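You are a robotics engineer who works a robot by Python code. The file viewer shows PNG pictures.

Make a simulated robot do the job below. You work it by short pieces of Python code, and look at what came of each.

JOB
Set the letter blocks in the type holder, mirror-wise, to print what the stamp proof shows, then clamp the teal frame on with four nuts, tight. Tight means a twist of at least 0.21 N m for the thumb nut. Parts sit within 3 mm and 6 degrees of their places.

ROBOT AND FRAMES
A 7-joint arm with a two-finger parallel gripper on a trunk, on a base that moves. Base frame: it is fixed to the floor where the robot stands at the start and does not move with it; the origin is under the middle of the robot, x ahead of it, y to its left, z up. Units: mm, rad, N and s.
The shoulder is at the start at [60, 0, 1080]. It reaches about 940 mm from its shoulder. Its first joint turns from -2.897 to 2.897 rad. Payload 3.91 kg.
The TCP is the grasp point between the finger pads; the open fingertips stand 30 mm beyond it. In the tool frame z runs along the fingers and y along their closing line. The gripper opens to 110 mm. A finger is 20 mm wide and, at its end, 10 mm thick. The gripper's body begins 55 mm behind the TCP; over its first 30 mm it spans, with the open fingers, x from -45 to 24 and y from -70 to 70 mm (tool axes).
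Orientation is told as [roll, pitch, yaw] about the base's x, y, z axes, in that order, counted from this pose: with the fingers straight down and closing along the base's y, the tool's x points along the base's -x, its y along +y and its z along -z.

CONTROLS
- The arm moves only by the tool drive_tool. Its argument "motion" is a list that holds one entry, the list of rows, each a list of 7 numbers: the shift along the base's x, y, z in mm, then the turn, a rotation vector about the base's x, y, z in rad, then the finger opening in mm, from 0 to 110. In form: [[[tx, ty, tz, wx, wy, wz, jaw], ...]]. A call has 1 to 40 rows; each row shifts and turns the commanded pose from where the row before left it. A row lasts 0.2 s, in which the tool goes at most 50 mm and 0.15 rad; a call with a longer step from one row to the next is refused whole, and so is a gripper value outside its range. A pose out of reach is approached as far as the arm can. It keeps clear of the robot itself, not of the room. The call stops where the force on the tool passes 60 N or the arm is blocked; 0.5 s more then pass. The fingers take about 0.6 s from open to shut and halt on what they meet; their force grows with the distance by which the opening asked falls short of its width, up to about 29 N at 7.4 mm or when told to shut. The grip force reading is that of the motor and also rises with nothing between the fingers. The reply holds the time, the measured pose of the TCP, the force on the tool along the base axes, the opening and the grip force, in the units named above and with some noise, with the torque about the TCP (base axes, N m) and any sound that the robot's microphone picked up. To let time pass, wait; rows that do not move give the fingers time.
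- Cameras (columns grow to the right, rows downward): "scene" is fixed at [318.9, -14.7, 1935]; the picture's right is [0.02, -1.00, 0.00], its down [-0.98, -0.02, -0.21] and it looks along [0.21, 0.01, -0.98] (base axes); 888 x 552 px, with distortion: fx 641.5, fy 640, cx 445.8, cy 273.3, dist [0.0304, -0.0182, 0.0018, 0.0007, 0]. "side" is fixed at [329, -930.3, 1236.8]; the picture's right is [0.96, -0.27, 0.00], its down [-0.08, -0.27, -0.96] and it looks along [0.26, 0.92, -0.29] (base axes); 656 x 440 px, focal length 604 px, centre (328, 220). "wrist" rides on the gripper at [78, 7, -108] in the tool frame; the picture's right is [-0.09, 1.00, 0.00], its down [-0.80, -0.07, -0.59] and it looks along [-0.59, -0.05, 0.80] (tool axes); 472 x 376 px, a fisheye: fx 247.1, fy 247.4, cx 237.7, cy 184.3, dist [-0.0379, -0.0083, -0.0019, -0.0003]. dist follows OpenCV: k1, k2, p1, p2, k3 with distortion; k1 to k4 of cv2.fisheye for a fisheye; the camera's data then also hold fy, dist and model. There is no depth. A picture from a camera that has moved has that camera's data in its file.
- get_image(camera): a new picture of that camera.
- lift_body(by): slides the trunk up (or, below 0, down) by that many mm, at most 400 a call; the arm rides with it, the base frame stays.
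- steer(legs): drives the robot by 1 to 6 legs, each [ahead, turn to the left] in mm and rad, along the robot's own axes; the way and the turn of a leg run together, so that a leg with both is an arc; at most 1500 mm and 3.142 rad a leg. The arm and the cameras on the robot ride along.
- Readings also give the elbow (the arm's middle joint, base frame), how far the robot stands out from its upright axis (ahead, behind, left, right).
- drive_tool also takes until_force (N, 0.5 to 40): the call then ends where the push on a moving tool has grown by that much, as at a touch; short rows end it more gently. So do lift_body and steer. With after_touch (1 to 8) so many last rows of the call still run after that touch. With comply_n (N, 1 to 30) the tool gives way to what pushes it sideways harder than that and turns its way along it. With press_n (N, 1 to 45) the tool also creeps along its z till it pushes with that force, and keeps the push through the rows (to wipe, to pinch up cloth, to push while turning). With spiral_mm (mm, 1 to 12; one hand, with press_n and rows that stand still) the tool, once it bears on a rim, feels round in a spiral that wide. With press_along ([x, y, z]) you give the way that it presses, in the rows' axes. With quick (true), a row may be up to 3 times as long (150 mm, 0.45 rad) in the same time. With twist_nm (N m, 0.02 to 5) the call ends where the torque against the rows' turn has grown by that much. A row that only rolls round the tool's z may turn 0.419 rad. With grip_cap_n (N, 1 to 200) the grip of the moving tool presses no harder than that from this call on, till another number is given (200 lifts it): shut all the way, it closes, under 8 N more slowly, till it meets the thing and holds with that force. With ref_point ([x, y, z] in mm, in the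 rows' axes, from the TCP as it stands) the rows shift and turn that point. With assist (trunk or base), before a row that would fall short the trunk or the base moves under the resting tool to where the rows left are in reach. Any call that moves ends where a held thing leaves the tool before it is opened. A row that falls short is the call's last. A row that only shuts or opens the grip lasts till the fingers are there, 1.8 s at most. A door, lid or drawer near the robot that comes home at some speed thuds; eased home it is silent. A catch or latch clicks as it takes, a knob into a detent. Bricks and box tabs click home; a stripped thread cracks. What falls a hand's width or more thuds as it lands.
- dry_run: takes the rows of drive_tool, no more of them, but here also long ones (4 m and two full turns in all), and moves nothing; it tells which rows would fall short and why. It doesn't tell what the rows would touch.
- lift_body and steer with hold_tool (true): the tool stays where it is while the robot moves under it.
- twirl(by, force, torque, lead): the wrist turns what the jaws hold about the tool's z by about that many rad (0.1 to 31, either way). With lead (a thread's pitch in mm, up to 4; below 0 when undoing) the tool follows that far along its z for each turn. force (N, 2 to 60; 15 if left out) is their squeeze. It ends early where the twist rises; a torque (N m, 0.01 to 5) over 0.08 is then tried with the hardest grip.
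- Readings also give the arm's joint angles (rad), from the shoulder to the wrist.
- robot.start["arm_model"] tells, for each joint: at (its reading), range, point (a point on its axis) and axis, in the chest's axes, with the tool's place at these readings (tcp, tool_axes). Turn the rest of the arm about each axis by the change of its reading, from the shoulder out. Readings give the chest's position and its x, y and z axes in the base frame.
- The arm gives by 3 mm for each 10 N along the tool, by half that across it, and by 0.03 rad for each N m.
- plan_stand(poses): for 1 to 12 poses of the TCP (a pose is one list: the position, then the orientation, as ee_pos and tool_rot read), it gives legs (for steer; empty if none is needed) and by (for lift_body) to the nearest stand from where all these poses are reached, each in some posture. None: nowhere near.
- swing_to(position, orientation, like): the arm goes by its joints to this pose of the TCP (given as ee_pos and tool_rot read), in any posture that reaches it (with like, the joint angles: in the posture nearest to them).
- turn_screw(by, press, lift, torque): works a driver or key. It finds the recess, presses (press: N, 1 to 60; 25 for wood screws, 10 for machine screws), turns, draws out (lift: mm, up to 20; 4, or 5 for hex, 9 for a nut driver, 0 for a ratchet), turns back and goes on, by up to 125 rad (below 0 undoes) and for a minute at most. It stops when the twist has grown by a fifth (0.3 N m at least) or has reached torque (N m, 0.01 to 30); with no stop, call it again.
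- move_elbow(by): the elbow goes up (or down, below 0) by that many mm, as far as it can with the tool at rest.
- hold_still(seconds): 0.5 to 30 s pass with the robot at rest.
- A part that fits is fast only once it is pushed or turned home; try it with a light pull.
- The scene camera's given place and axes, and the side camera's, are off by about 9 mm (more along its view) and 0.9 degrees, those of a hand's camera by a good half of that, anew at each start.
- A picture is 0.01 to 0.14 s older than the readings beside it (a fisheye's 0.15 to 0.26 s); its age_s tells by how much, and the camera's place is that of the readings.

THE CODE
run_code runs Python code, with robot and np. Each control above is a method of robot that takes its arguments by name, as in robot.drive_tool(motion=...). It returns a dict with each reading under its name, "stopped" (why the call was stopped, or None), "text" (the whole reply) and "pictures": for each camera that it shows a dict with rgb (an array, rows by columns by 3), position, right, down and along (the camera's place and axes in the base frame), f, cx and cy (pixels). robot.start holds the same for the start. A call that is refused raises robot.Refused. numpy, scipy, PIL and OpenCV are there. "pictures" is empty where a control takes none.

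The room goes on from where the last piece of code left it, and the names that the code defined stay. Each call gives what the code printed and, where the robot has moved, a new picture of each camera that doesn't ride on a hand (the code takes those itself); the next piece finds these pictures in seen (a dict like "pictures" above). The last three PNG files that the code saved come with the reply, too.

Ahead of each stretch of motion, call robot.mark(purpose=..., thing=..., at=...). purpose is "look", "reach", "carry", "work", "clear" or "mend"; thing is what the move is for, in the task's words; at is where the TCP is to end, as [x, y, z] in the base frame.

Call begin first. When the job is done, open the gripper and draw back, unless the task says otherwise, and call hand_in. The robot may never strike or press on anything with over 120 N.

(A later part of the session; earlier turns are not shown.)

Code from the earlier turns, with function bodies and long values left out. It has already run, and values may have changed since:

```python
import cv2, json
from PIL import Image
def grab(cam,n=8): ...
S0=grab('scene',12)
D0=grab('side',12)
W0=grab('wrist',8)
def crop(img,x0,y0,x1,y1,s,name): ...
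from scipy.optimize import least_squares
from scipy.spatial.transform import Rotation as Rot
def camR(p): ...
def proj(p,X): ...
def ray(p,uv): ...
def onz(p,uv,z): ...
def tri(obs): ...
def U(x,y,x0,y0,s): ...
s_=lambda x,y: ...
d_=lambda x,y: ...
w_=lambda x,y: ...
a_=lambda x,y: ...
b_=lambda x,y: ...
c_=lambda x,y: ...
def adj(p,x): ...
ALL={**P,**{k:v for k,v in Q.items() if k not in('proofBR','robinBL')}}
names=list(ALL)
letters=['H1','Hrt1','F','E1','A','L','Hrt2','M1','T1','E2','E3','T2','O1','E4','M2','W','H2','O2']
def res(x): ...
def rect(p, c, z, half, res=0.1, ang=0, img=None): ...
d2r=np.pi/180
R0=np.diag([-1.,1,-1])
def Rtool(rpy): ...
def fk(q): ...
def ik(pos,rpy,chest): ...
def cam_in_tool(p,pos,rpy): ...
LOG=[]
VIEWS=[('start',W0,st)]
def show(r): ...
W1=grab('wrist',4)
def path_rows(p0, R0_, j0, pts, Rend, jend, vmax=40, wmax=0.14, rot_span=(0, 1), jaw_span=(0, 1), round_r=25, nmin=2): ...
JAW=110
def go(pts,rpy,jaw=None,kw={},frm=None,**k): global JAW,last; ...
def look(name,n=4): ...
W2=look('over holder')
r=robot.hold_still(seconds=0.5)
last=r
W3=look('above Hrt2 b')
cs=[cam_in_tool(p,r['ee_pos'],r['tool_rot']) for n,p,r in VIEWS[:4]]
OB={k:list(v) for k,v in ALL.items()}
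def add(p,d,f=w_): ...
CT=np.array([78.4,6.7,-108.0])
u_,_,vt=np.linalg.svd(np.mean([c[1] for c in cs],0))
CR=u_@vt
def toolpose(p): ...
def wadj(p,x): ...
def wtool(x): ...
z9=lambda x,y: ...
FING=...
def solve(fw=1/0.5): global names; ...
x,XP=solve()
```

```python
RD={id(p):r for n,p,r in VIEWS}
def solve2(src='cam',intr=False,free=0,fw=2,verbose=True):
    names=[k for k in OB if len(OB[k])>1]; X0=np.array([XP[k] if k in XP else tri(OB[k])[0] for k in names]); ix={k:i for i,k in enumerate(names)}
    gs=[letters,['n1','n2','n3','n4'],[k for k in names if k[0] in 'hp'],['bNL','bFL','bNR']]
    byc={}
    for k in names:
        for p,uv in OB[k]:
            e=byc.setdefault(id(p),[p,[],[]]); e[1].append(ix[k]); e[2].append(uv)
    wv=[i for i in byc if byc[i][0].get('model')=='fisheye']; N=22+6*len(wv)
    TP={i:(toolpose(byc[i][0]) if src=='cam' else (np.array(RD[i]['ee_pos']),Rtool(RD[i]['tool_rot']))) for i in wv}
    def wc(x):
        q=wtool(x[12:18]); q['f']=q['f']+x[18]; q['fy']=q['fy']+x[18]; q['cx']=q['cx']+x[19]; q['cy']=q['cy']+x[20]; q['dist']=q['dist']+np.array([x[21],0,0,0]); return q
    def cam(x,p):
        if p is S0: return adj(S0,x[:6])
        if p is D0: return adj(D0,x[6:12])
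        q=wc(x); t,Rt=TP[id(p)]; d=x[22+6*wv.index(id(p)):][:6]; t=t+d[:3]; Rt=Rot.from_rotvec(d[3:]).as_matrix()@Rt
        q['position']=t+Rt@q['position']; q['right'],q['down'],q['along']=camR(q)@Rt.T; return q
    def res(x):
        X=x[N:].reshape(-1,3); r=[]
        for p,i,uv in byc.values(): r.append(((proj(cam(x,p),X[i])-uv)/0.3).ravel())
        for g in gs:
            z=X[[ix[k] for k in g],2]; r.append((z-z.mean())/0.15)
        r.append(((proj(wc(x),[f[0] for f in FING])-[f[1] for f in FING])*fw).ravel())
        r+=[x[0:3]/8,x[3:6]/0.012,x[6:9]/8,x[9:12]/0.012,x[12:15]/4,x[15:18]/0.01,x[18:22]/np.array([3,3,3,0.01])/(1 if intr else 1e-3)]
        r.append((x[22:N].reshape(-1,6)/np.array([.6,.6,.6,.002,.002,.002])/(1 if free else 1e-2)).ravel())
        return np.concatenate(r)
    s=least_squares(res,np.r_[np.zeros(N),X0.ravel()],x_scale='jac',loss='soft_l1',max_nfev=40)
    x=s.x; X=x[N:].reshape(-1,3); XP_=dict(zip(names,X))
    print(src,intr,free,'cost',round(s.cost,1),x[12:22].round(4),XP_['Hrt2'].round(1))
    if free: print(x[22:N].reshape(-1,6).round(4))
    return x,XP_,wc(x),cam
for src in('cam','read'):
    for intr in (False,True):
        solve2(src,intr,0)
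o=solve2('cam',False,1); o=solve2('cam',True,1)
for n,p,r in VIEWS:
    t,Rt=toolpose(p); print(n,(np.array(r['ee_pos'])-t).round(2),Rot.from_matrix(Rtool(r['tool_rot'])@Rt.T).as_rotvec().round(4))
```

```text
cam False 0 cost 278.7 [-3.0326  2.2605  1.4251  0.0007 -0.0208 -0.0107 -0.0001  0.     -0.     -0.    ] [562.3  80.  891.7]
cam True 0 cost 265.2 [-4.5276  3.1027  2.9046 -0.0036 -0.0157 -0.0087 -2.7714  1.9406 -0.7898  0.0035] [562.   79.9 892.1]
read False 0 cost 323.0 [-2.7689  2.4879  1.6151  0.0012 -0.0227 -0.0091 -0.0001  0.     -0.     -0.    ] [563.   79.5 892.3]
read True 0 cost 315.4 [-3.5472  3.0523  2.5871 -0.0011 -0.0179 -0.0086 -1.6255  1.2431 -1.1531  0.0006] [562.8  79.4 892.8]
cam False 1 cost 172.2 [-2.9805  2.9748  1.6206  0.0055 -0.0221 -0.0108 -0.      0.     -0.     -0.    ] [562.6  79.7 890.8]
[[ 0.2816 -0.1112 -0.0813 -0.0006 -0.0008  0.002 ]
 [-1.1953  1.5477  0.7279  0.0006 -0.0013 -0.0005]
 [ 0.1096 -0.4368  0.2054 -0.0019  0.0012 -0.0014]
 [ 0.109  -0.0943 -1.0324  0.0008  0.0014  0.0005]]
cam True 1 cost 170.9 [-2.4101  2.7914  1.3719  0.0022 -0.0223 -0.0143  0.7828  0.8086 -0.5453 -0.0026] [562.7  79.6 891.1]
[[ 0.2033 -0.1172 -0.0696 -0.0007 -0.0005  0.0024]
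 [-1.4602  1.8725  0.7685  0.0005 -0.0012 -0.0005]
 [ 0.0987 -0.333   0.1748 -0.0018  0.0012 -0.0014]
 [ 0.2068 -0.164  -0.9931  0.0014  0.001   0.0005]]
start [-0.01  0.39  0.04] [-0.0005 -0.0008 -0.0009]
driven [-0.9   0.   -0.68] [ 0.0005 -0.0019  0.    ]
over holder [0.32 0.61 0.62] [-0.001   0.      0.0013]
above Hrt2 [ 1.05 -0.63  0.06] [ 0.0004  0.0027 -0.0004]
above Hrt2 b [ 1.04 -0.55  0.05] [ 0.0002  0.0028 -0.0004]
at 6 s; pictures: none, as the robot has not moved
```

```python
xs,XP,WC,camf=solve2('cam',False,1)
def wcam(p):
    t,Rt=toolpose(p); q=dict(WC); q['rgb']=p['rgb']; q['f32']=p.get('f32'); q['position']=t+Rt@WC['position']; q['right'],q['down'],q['along']=camR(WC)@Rt.T; return q
C3=camf(xs,W3); C3['rgb']=W3['rgb']; C2=camf(xs,W2); C2['rgb']=W2['rgb']; Sa=camf(xs,S0); Da=camf(xs,D0)
print({k:XP[k].round(1).tolist() for k in ('Hrt2','hNL','hNR','hFL','hFR','bNL','n2')})
for z in (888,889,890):
    B=onz(C3,[z9(577,238),z9(780,223),z9(797,410),z9(603,428)],z); print(z,B.mean(0).round(1),np.linalg.norm(B-np.roll(B,1,0),axis=1).round(1))
for z in (868,870,872):
    B=onz(C3,[z9(540,163),z9(815,135),z9(833,343),z9(573,372)],z); print(z,B.mean(0).round(1),np.linalg.norm(B-np.roll(B,1,0),axis=1).round(1))
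hc=np.mean([XP[k] for k in XP if k[0]=='p'],0); print(hc)
hd=XP['hNL']+XP['hFL']-XP['hNR']-XP['hFR']; ha=np.arctan2(hd[1],hd[0])-np.pi/2; print(ha/d2r)
def hloc(X): 
    d=np.array(X)-hc; return np.array([d[0]*np.cos(ha)+d[1]*np.sin(ha),-d[0]*np.sin(ha)+d[1]*np.cos(ha),d[2]])
for k in XP:
    if k[0] in 'ph': print(k,hloc(XP[k]).round(1))
Image.fromarray(rect(C2,hc,hc[2],(75,125),0.18,ha)).save('a.png')
crop(W3['rgb'],340,0,460,135,9,'b.png')
crop(D0['rgb'],370,340,470,420,13,'c.png')
```

```text
cam False 1 cost 172.2 [-2.9805  2.9748  1.6206  0.0055 -0.0221 -0.0108 -0.      0.     -0.     -0.    ] [562.6  79.7 890.8]
[[ 0.2816 -0.1112 -0.0813 -0.0006 -0.0008  0.002 ]
 [-1.1953  1.5477  0.7279  0.0006 -0.0013 -0.0005]
 [ 0.1096 -0.4368  0.2054 -0.0019  0.0012 -0.0014]
 [ 0.109  -0.0943 -1.0324  0.0008  0.0014  0.0005]]
{'Hrt2': [562.6, 79.7, 890.8], 'hNL': [455.8, 29.2, 883.9], 'hNR': [497.7, -196.5, 883.9], 'hFL': [585.1, 52.8, 883.9], 'hFR': [627.2, -173.0, 883.9], 'bNL': [383.6, 284.8, 863.2], 'n2': [567.4, 165.5, 875.1]}
888 [562.3  80.7 888. ] [18.4 17.2 17.9 17.2]
889 [561.9  80.7 889. ] [18.2 17.1 17.8 17.1]
890 [561.4  80.6 890. ] [18.1 17.  17.7 17. ]
868 [563.7  80.8 868. ] [22.  25.6 21.6 25.4]
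870 [562.9  80.7 870. ] [21.8 25.3 21.4 25.1]
872 [562.1  80.6 872. ] [21.6 25.1 21.2 24.8]
[541.46793734 -71.64871458 883.87332862]
10.525622686160142
hNL [-65.8 114.8  -0. ]
hNR [ -65.9 -114.8    0. ]
hFR [  65.7 -115.3    0. ]
hFL [ 65.7 114.4  -0. ]
p3NR [-53.3 -55.9  -0. ]
p3NL [-53.2  56.    0. ]
p3FL [-26.8  55.8  -0. ]
p3FR [-26.5 -55.5  -0. ]
p2NL [-13.  56.  -0.]
p2FL [13.2 55.5 -0. ]
p2FR [ 13.1 -55.8  -0. ]
p1NL [27.2 56.1  0. ]
p1FL [52.7 55.7  0. ]
p1FR [ 53.2 -56.3   0. ]
p2NR [-13.1 -55.8   0. ]
p1NR [ 26.5 -55.8   0. ]
at 6 s; pictures: a.png, b.png, c.png
```

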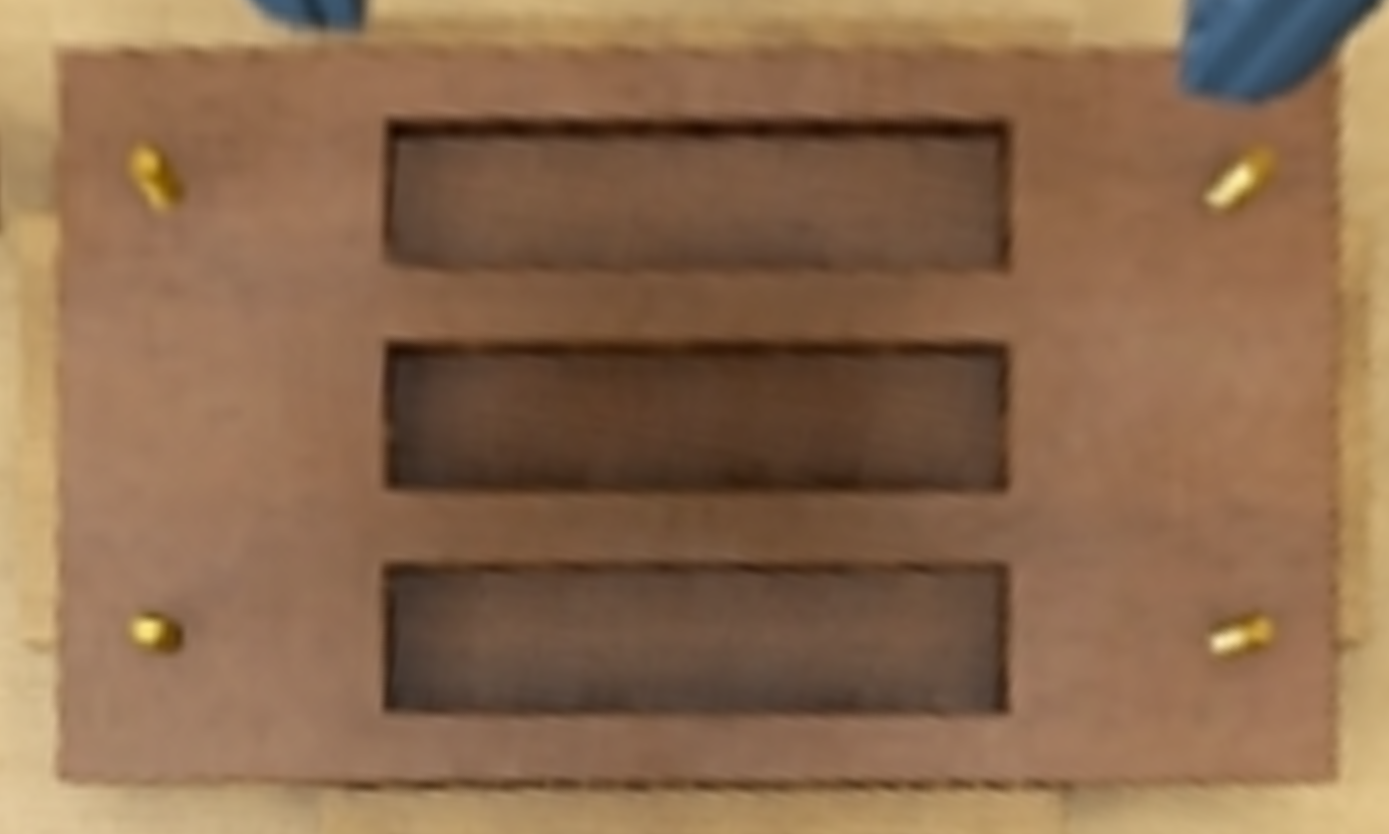

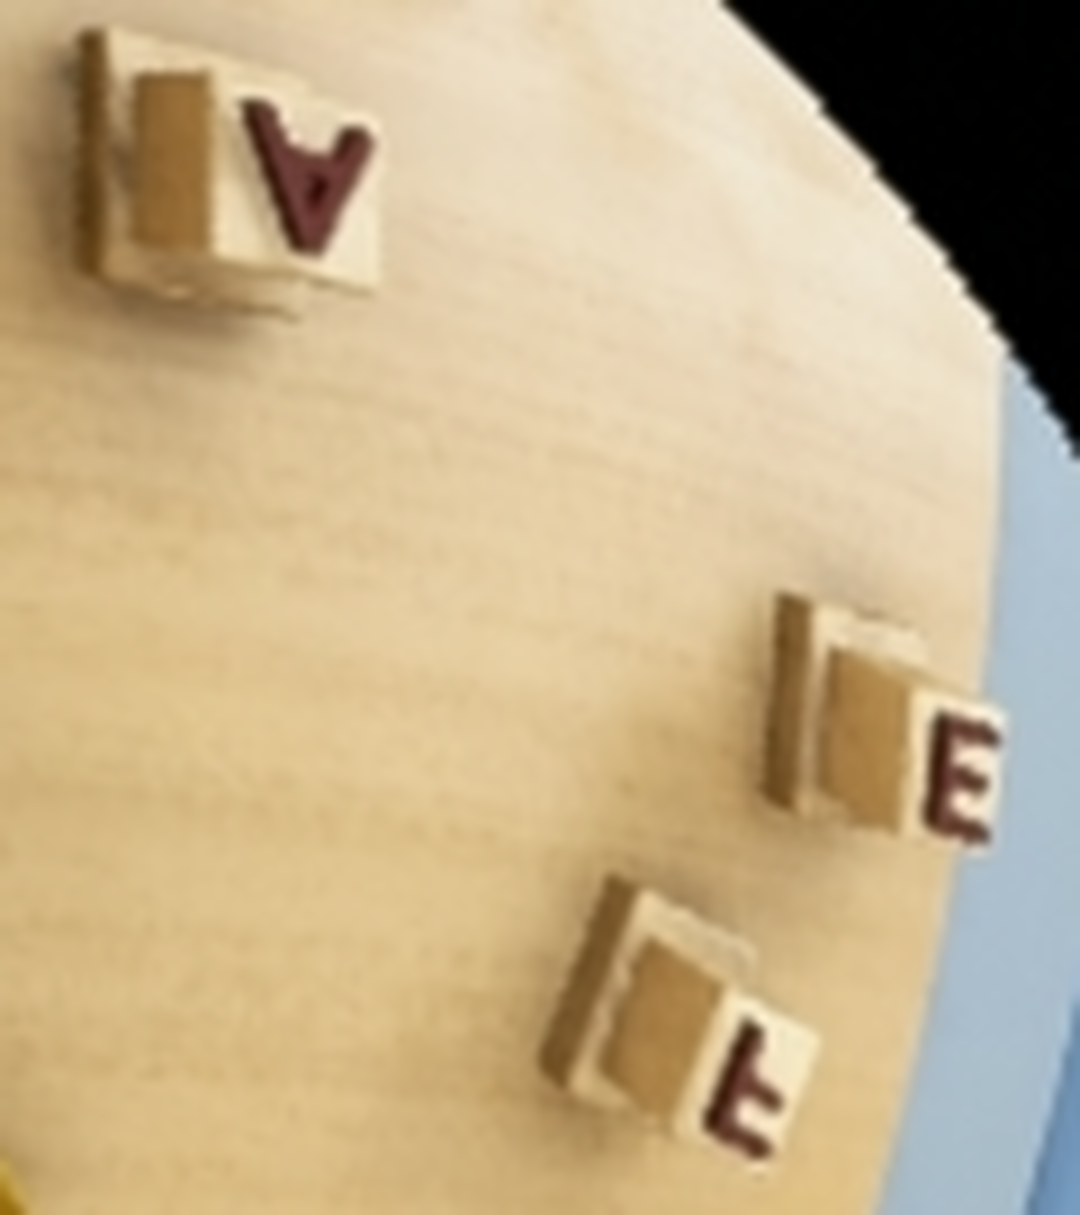

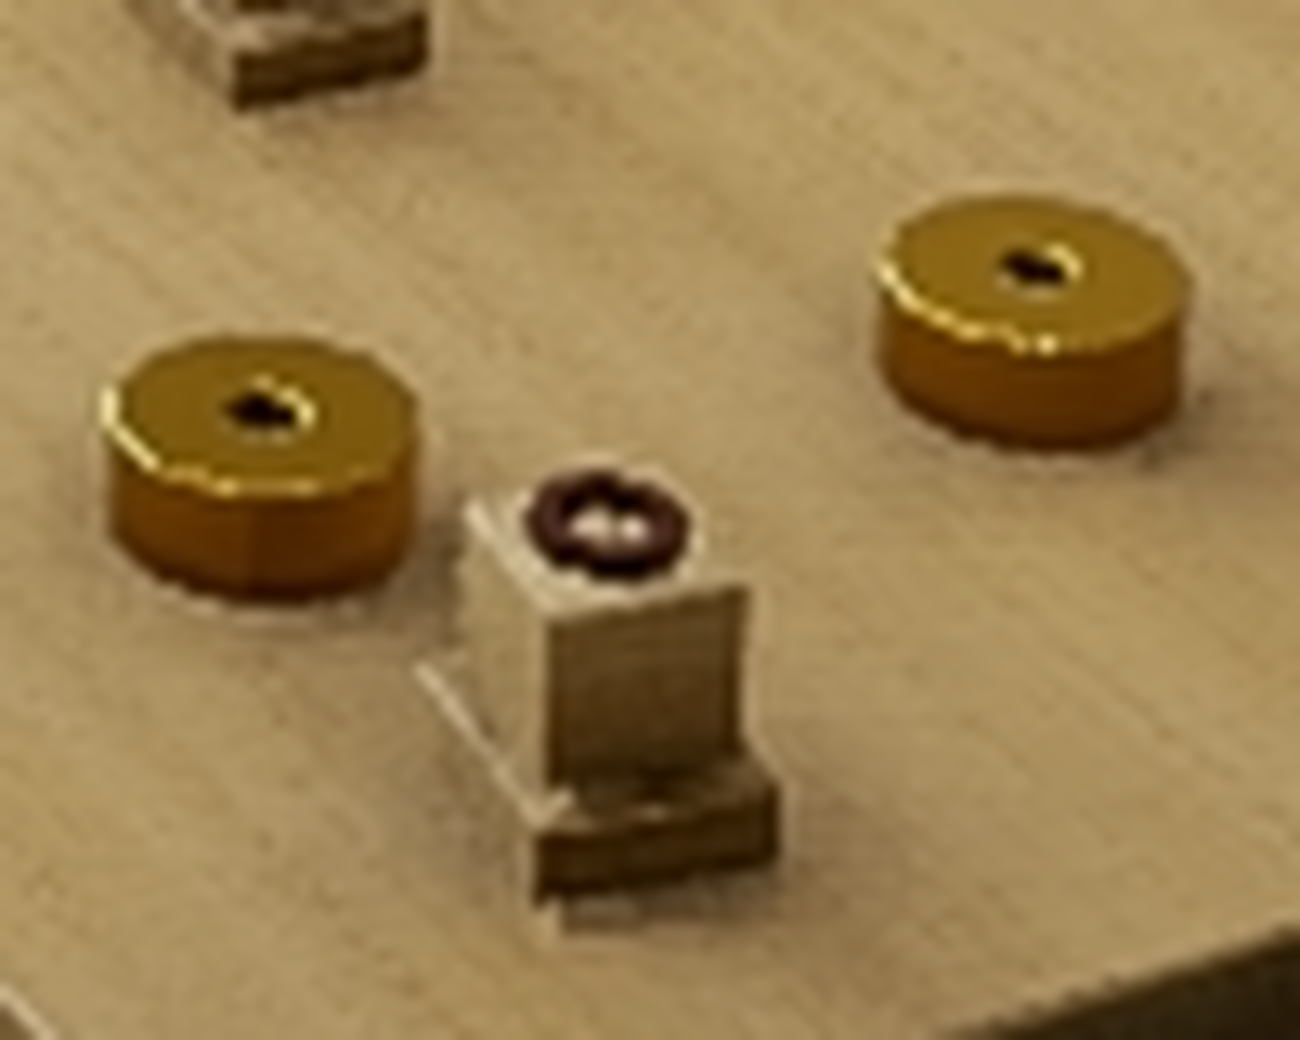

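```python
def rpy_of(Rt): return Rot.from_matrix(Rt@R0.T).as_euler('xyz')
def now():
    p=robot.get_image(camera='wrist')['pictures']['wrist']; t,Rt=toolpose(p); return t,rpy_of(Rt)
def mv(pts,yaw,jaw=None,kw={},tail=[],rp=(0,0),quiet=False,**k):
    global last,JAW
    jaw=JAW if jaw is None else jaw
    p0,r0=now()
    rv=Rot.from_matrix(Rtool([rp[0],rp[1],yaw])@Rtool(r0).T).as_rotvec()
    rows=path_rows(p0,None,JAW,pts,rv,jaw,**k)+[list(map(float,t)) for t in tail]
    r=robot.drive_tool(motion=[rows],**kw); last=r; JAW=rows[-1][6]
    t,a=now(); LOG.append((p0,pts[-1],yaw,t,a))
    print('at',t.round(2),(a/d2r).round(2),'err',(t-pts[-1]).round(2),'F',r['contact_force'],'gap',r['finger_gap'],r['grip_force'],'stop',r['stopped'],'t',r['clock'])
    for l in r['text'].split('\n'):
        if 'sound' in l or 'heard' in l or 'short' in l: print('   ',l)
    return r
def jaw(j,**kw):
    global last,JAW
    r=robot.drive_tool(motion=[[[0,0,0,0,0,0,j]]],**kw); last=r; JAW=j; t,a=now()
    print('jaw at',t.round(2),(a/d2r).round(2),'F',r['contact_force'],'gap',r['finger_gap'],r['grip_force'],r['stopped']); return r
C3n=wcam(W3)
B=onz(C3n,[z9(577,238),z9(780,223),z9(797,410),z9(603,428)],889.5); e=B[1]+B[2]-B[0]-B[3]; print(B.mean(0),np.arctan2(e[1],e[0])/d2r-90)
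c=B.mean(0)
r=mv([[c[0],c[1],935],[c[0],c[1],905]],11*d2r,28,jaw_span=(0,0.4),vmax=18)
Wa_=look('at Hrt2 open')
r=jaw(0)
Wb_=look('Hrt2 gripped')
Image.fromarray(np.hstack([cv2.resize(w['rgb'][90:210,180:300],None,fx=6,fy=6,interpolation=cv2.INTER_CUBIC) for w in(Wa_,Wb_)])).save('a.png')
```

```text
[562.11774625  80.72828429 889.5       ] 12.65993250549019
at [562.71  80.61 905.57] [ 0.22  0.01 11.24] err [ 0.59 -0.12  0.57] F [-0.4, 0.1, 0.1] gap 28.7 0.1 stop None t 7.3
jaw at [562.59  81.1  905.56] [ 0.09  0.1  11.28] F [0.5, -0.4, 0.5] gap 25.1 29.0 None
at 8 s; pictures: scene, side, a.png
```

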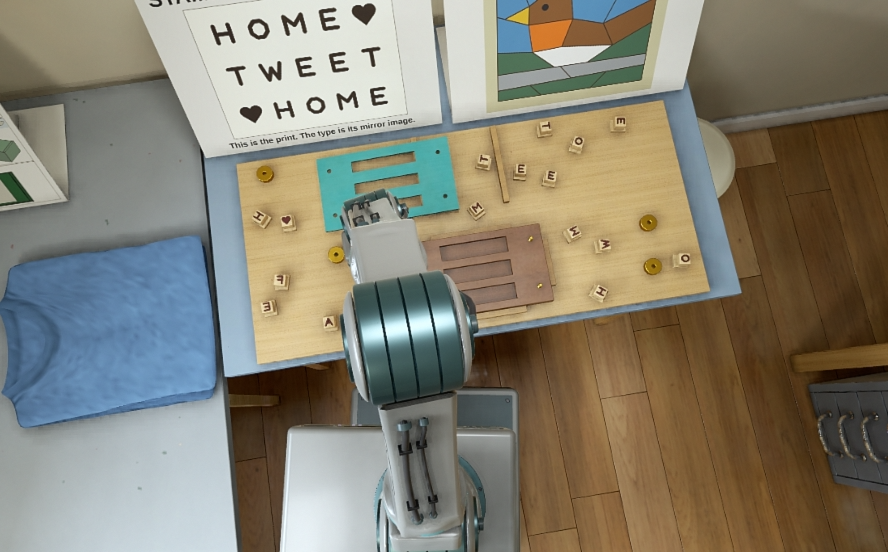

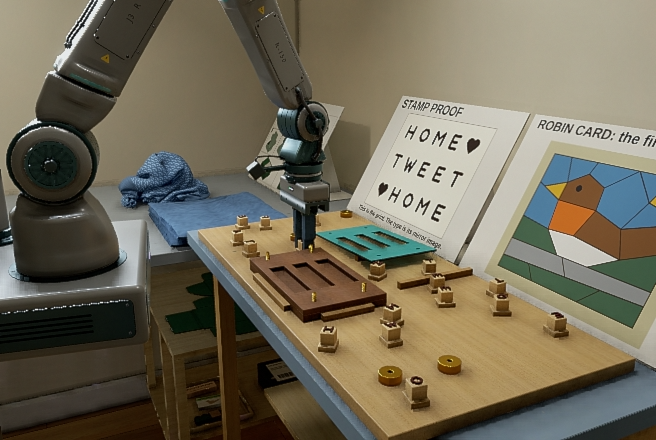

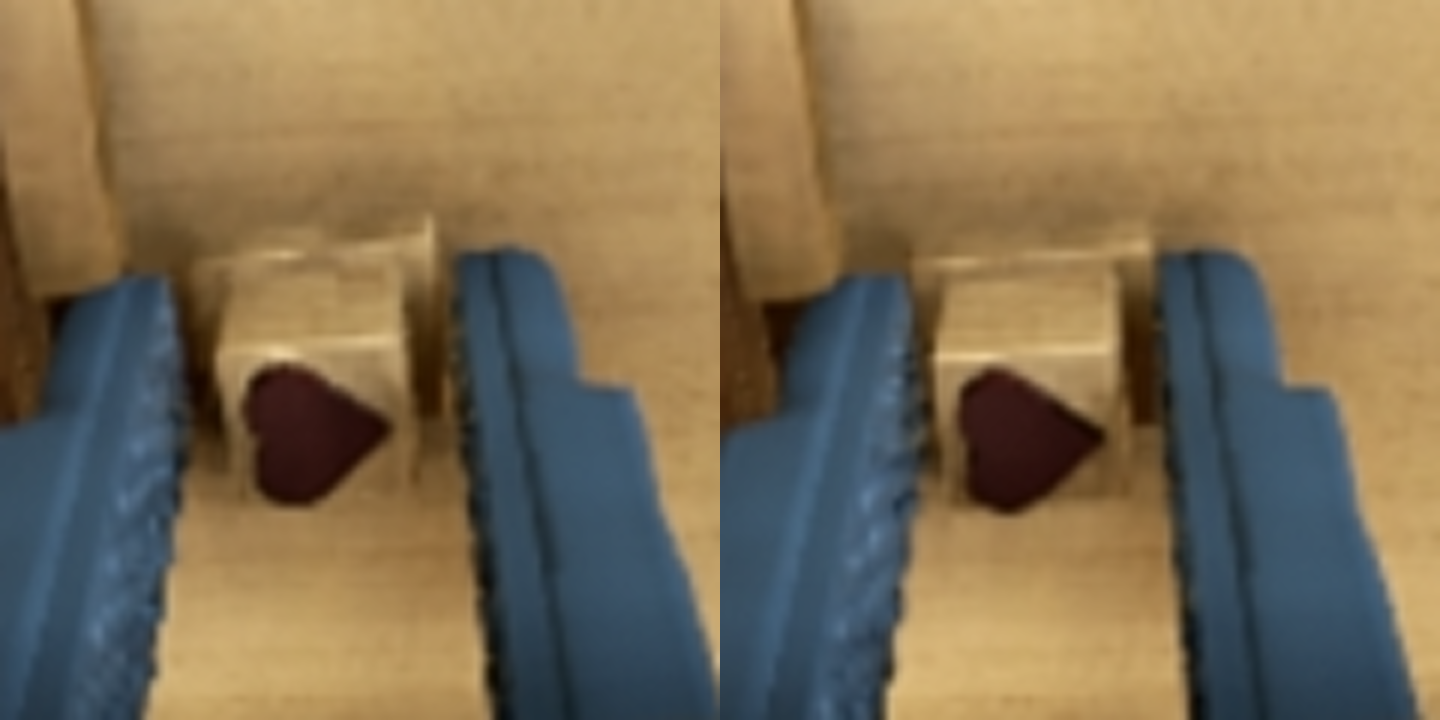

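```python
robot.mark(purpose='mend',thing='heart letter block',at=[562.6,81,911.5])
r=robot.drive_tool(motion=[[[0,0,0,0,0,0,29],[0,0,3,0,0,0,29],[0,0,3,0,0,0,29],[0,0,0,0,0,0,0]]]); last=r; JAW=0; show(r); print(now())
Wc_=look('Hrt2 gripped 2')
Image.fromarray(np.hstack([cv2.resize(w['rgb'][90:210,180:300],None,fx=6,fy=6,interpolation=cv2.INTER_CUBIC) for w in(Wb_,Wc_)])).save('a.png')
D1=grab('side',4)
crop(D1['rgb'],260,160,360,280,9,'b.png')
crop(W0['rgb'],110,120,370,220,6,'c.png')
```

```text
{'stopped': None, 'clock': 9.6, 'ee_pos': [561.7, 79.8, 911.3], 'tool_rot': [0.002, 0.003, 0.195], 'contact_force': [-0.1, -0.6, -0.9], 'ft_torque': [0.02, 0.0, -0.04], 'finger_gap': 16.8, 'grip_force': 29.2}
(array([563.50853006,  81.06750653, 911.04503778]), array([0.00107226, 0.00061046, 0.19689965]))
at 10 s; pictures: scene, side, a.png, b.png, c.png
```

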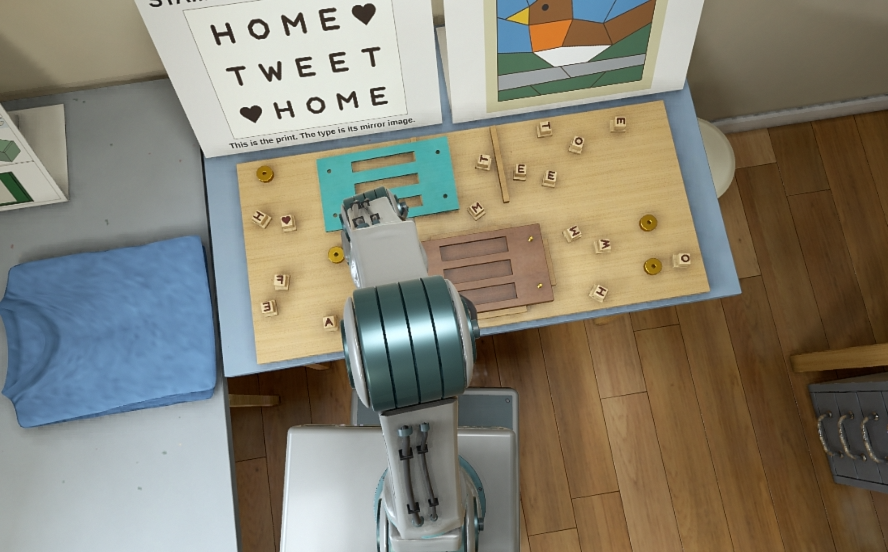

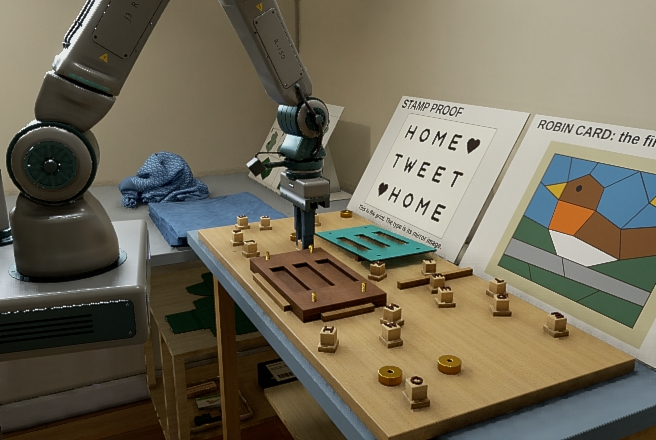

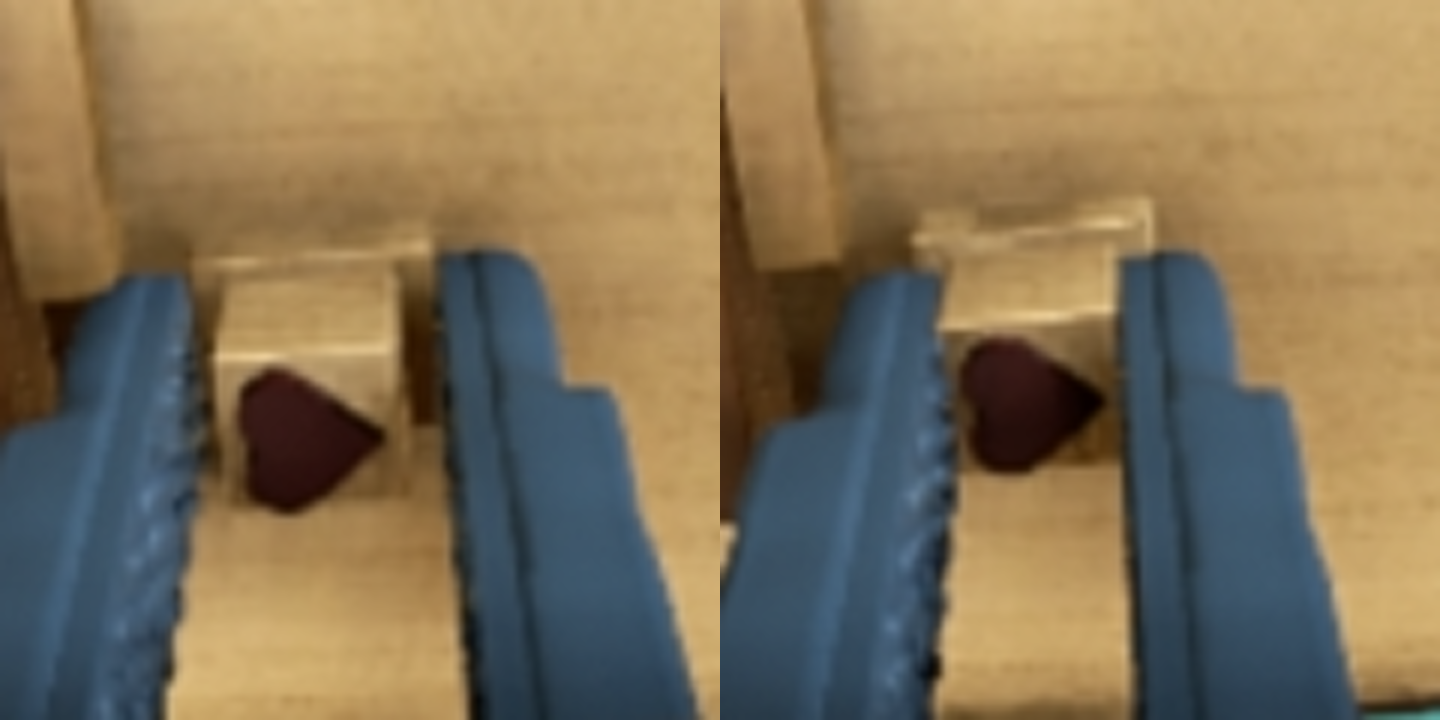

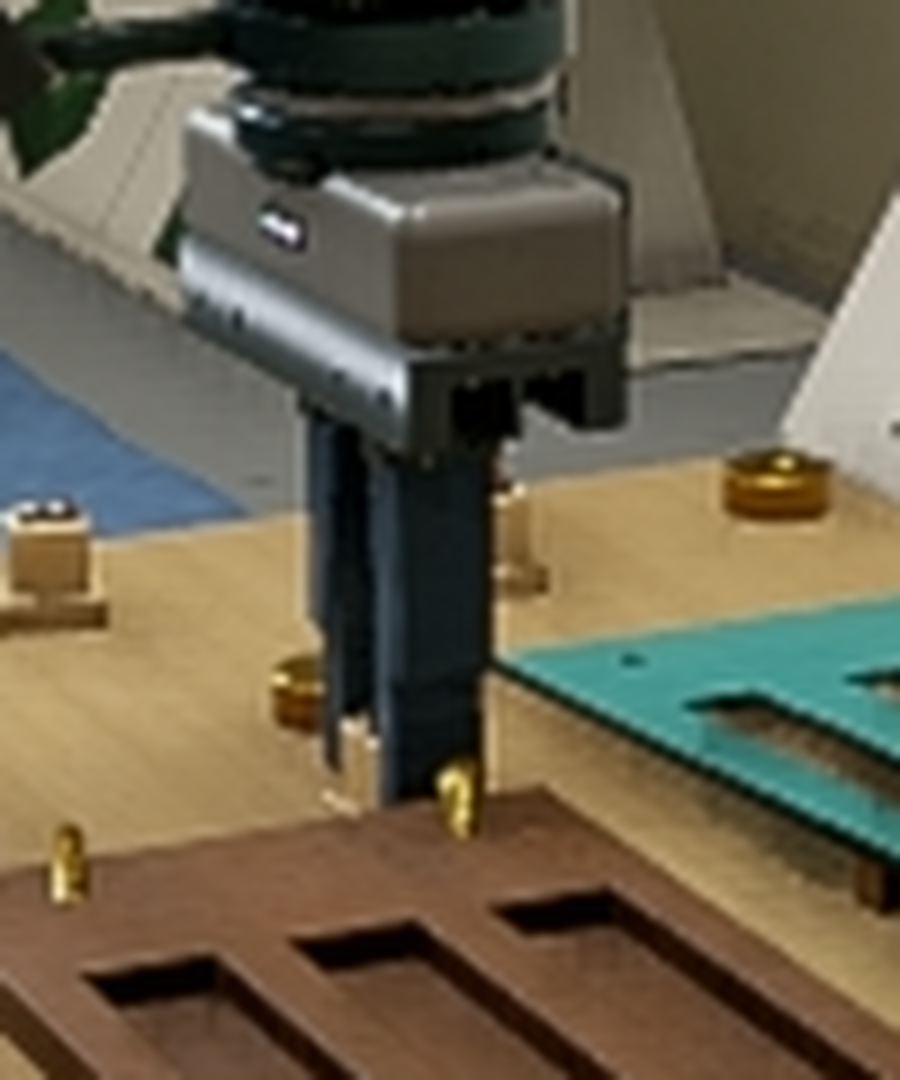

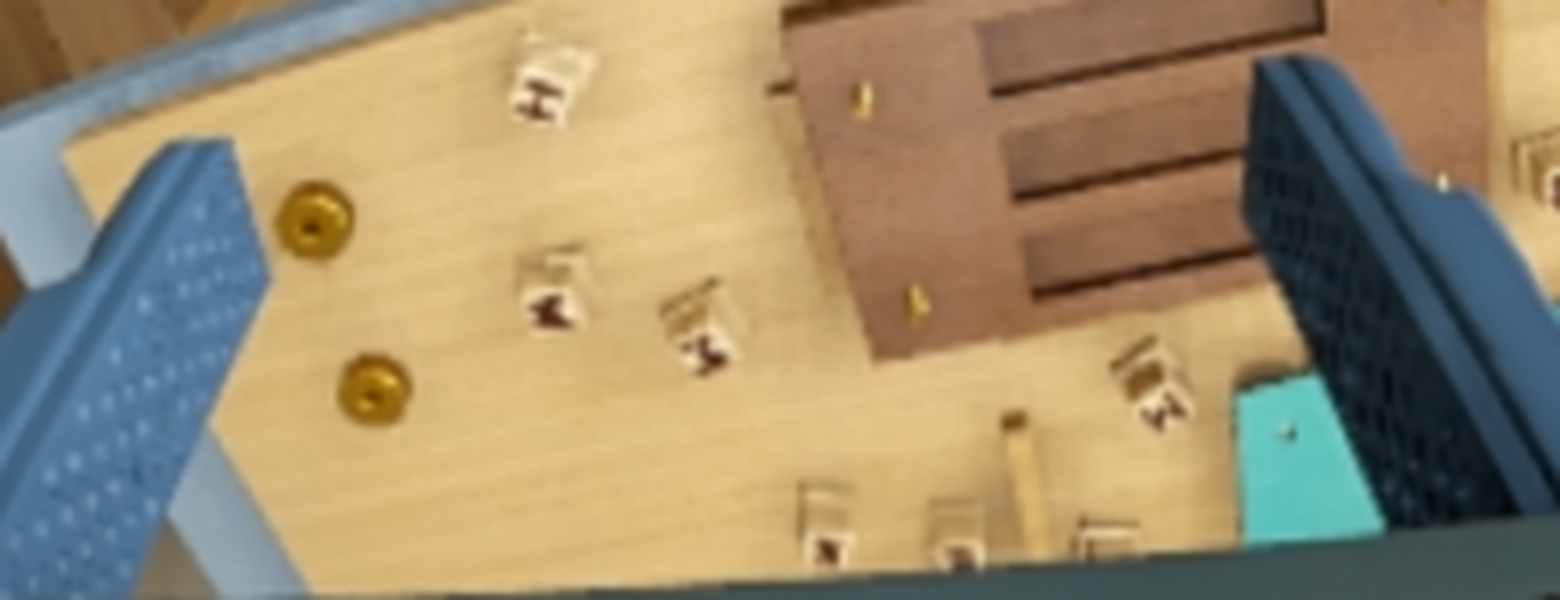

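```python
from scipy.ndimage import map_coordinates, gaussian_filter
PU,PV=13.2,55.8
def holder_edges(outer=True):
    E=[] # (p0,p1,inward normal (to the dark side), kind)
    for cu in (40,0,-40):
        E+=[((cu+PU,-PV+2),(cu+PU,PV-2),(-1,0),'p'),((cu-PU,-PV+2),(cu-PU,PV-2),(1,0),'p'),((cu-PU+2,PV),(cu+PU-2,PV),(0,-1),'p'),((cu-PU+2,-PV),(cu+PU-2,-PV),(0,1),'p')]
    if outer: E+=[((65.8,-112),(65.8,112),(-1,0),'o'),((-65.8,-112),(-65.8,112),(1,0),'o'),((-63,114.8),(63,114.8),(0,-1),'o'),((-63,-114.8),(63,-114.8),(0,1),'o')]
    return E
def H2W(uvz,h):
    a=np.atleast_2d(np.array(uvz,float)); c,s=np.cos(h[3]),np.sin(h[3]); z=a[:,2] if a.shape[1]>2 else 0*a[:,0]
    return np.stack([h[0]+c*a[:,0]-s*a[:,1],h[1]+s*a[:,0]+c*a[:,1],h[2]+z],1)
def W2H(X,h):
    d=np.atleast_2d(np.array(X,float))-h[:3]; c,s=np.cos(h[3]),np.sin(h[3])
    return np.stack([c*d[:,0]+s*d[:,1],-s*d[:,0]+c*d[:,1],d[:,2]],1)
def edge_meas(C,h,rng=3.0,outer=True,mask=None):
    img=C['f32']; g=np.log(img.sum(2)+20); red=(img[...,0]>img[...,2]*1.15)&(img[...,0]>img[...,1]*1.02)
    hold=(img[...,0]>img[...,1]*1.3)&(img[...,0]<img[...,2]*2.6)&(img[...,1]<img[...,2]*1.55)
    out=[]; t=np.arange(-rng-1,rng+1.01,0.1); ch=W2H(C['position'],h)[0]
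    for ei,(a,b,n,kind) in enumerate(holder_edges(outer)):
        a,b,n=map(np.array,(a,b,n)); L=np.linalg.norm(b-a)
        if kind=='o' and (ch[:2]-a)@n<0: continue
        pts=a+np.outer(np.linspace(0,1,int(L/2)+1),b-a)
        uv=proj(C,H2W(pts,h)); tg=proj(C,H2W(pts+(b-a)/L*0.1,h))-uv; nn=proj(C,H2W(pts+n*0.1,h))-uv
        N=np.stack([-tg[:,1],tg[:,0]],1); N/=np.linalg.norm(N,axis=1,keepdims=True); N*=np.sign((N*nn).sum(1))[:,None]
        for P_,q,Nn in zip(pts,uv,N):
            if not(6<q[0]<465 and 6<q[1]<215) or np.hypot(q[0]-237.7,q[1]-184.3)>252: continue
            xs_=q[0]+t*Nn[0]; ys_=q[1]+t*Nn[1]; ii=(np.round(ys_).astype(int).clip(0,375),np.round(xs_).astype(int).clip(0,471))
            if not red[ii].all(): continue
            if mask is not None and mask[ii].any(): continue
            if kind=='p' and not(hold[ii][:5].all()): continue
            pr=map_coordinates(g,[ys_,xs_],order=1); pr=np.exp(pr); d=-(pr[10:]-pr[:-10]); tt=t[5:-5]
            k=np.argmax(d)
            if k<3 or k>len(d)-4 or d[k]<0.06*pr[0]: continue
            if kind=='p' and pr[k+5:].max()>pr[:k+1].max()*1.15: continue
            w=np.clip(d-0.6*d[k],0,None)*(abs(tt-tt[k])<1.3); out.append((P_,q+Nn*(w@tt/w.sum()),Nn,ei))
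    return out
def fit_holder(C,h0,free=(0,1,2,3),outer=True,mask=None,rngs=(4,2,1.5),sig=(3,3,3,0.02)):
    h=np.array(h0,float); free=list(free)
    for rng in rngs:
        M=edge_meas(C,h,rng,outer,mask); Pp=np.array([m[0] for m in M]); q=np.array([m[1] for m in M]); N=np.array([m[2] for m in M])
        def f(x):
            hh=h.copy(); hh[free]=x; return np.r_[((proj(C,H2W(Pp,hh))-q)*N).sum(1)/0.25,(x-np.array(h0)[free])/np.array(sig)[free]]
        s=least_squares(f,h[free],loss='soft_l1',x_scale=np.array([1,1,1,0.01])[free]); h[free]=s.x
    return h,len(M),np.median(np.abs(s.fun))*0.25,M
HW=np.r_[hc,ha]
for n,p,r in VIEWS[1:]:
    h,k,e,M=fit_holder(wcam(p),HW); t,Rt=toolpose(p)
    print(n,h[:3].round(2),round(h[3]/d2r,2),k,round(e,2),'read-cam',(np.array(r['ee_pos'])-t).round(2),Rot.from_matrix(Rtool(r['tool_rot'])@Rt.T).as_rotvec().round(4))
im=cv2.resize(p['rgb'][:260],None,fx=3,fy=3,interpolation=cv2.INTER_CUBIC)
for m in M: cv2.circle(im,tuple(np.round(m[1]*3+1).astype(int)),1,(0,255,0),-1)
Image.fromarray(im).save('a.png')
```

```text
driven [542.06 -75.06 886.49] 10.66 422 0.19 read-cam [-0.9   0.   -0.68] [ 0.0005 -0.0019  0.    ]
over holder [541.05 -71.38 886.13] 10.48 611 0.27 read-cam [0.32 0.61 0.62] [-0.001   0.      0.0013]
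above Hrt2 [540.88 -70.74 885.88] 10.31 533 0.2 read-cam [ 1.05 -0.63  0.06] [ 0.0004  0.0027 -0.0004]
above Hrt2 b [540.78 -70.69 886.67] 10.42 534 0.2 read-cam [ 1.04 -0.55  0.05] [ 0.0002  0.0028 -0.0004]
at Hrt2 open [541.67 -70.37 886.06] 10.26 290 0.27 read-cam [-0.61 -1.11  0.03] [-0.0019  0.0005  0.0009]
Hrt2 gripped [541.83 -70.27 886.64] 10.42 300 0.23 read-cam [ 0.81 -1.3  -0.86] [ 0.0006 -0.0006  0.0001]
Hrt2 gripped 2 [542.4  -70.54 885.78] 10.49 334 0.22 read-cam [-1.81 -1.27  0.25] [ 0.0004  0.0025 -0.0019]
at 10 s; pictures: a.png
```

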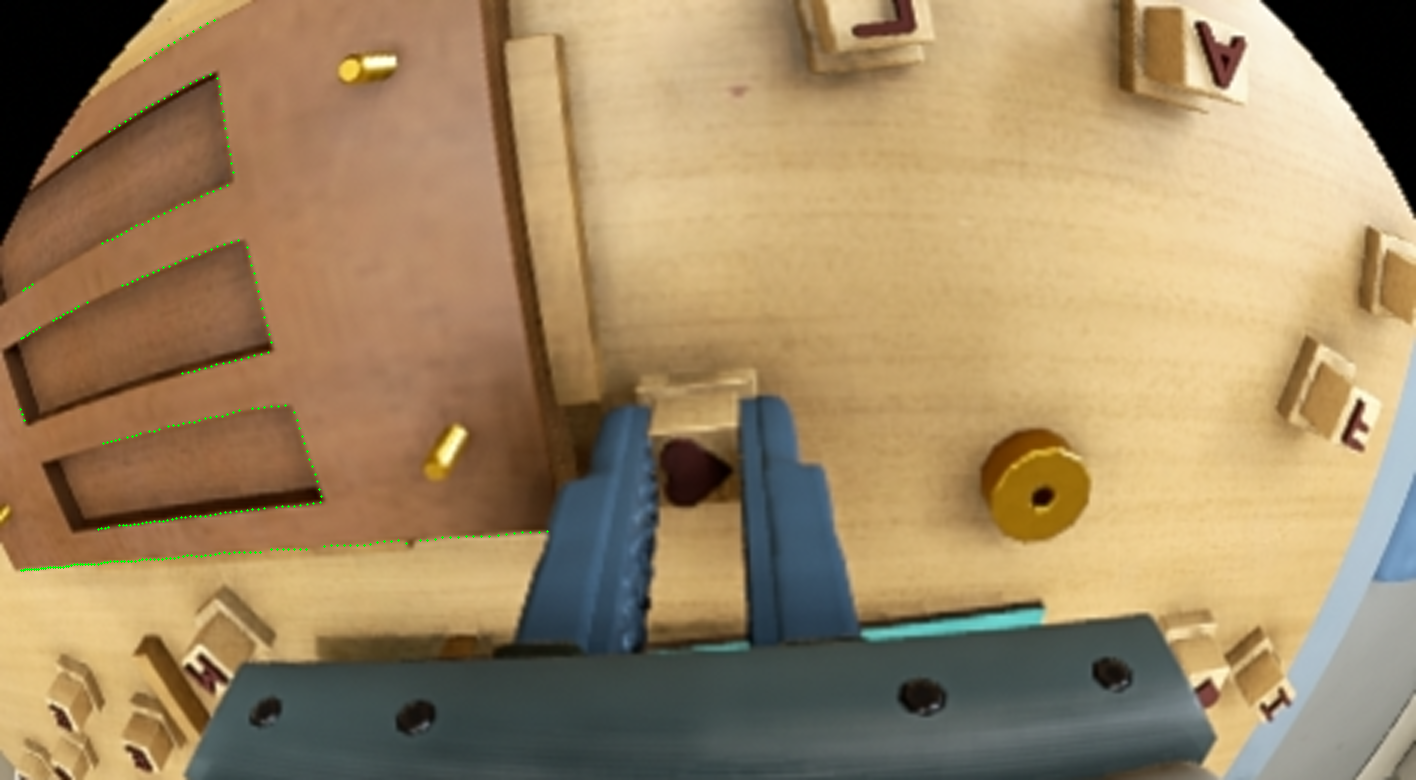

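```python
HW=np.array([541.4,-70.8,885.5,10.4*d2r])
def now():
    p=robot.get_image(camera='wrist')['pictures']['wrist']; t,Rt=toolpose(p)
    return (t+np.array(last['ee_pos']))/2,(rpy_of(Rt)+np.array(last['tool_rot']))/2
tg=H2W([40,43.5],HW)[0]
robot.mark(purpose='carry',thing='heart letter block',at=[tg[0],tg[1],925])
p,a=now()
r=mv([[p[0],p[1],966],[tg[0],tg[1],966],[tg[0],tg[1],941]],HW[3]+np.pi/2,rot_span=(0.12,0.9),round_r=20)
Wd=look('hover1',6); C=wcam(Wd)
h,k,e,M=fit_holder(C,HW,rngs=(6,3,1.5),sig=(6,6,4,0.03)); print(h,h[3]/d2r,k,e)
im=cv2.resize(Wd['rgb'][:260],None,fx=3,fy=3,interpolation=cv2.INTER_CUBIC)
for m in M: cv2.circle(im,tuple(np.round(m[1]*3+1).astype(int)),1,(0,255,0),-1)
Image.fromarray(im).save('a.png'); crop(Wd['rgb'],180,80,300,200,10,'b.png')
```

```text
at [573.32 -21.51 940.27] [ -0.01  -0.24 100.34] err [ 0.43 -0.72 -0.73] F [0.4, 0.9, 0.0] gap 16.8 28.8 stop None t 13.2
[539.37005934 -70.49276697 884.95719356   0.18112291] 10.377578522079018 307 0.17519370960360556
at 13 s; pictures: scene, side, a.png, b.png
```

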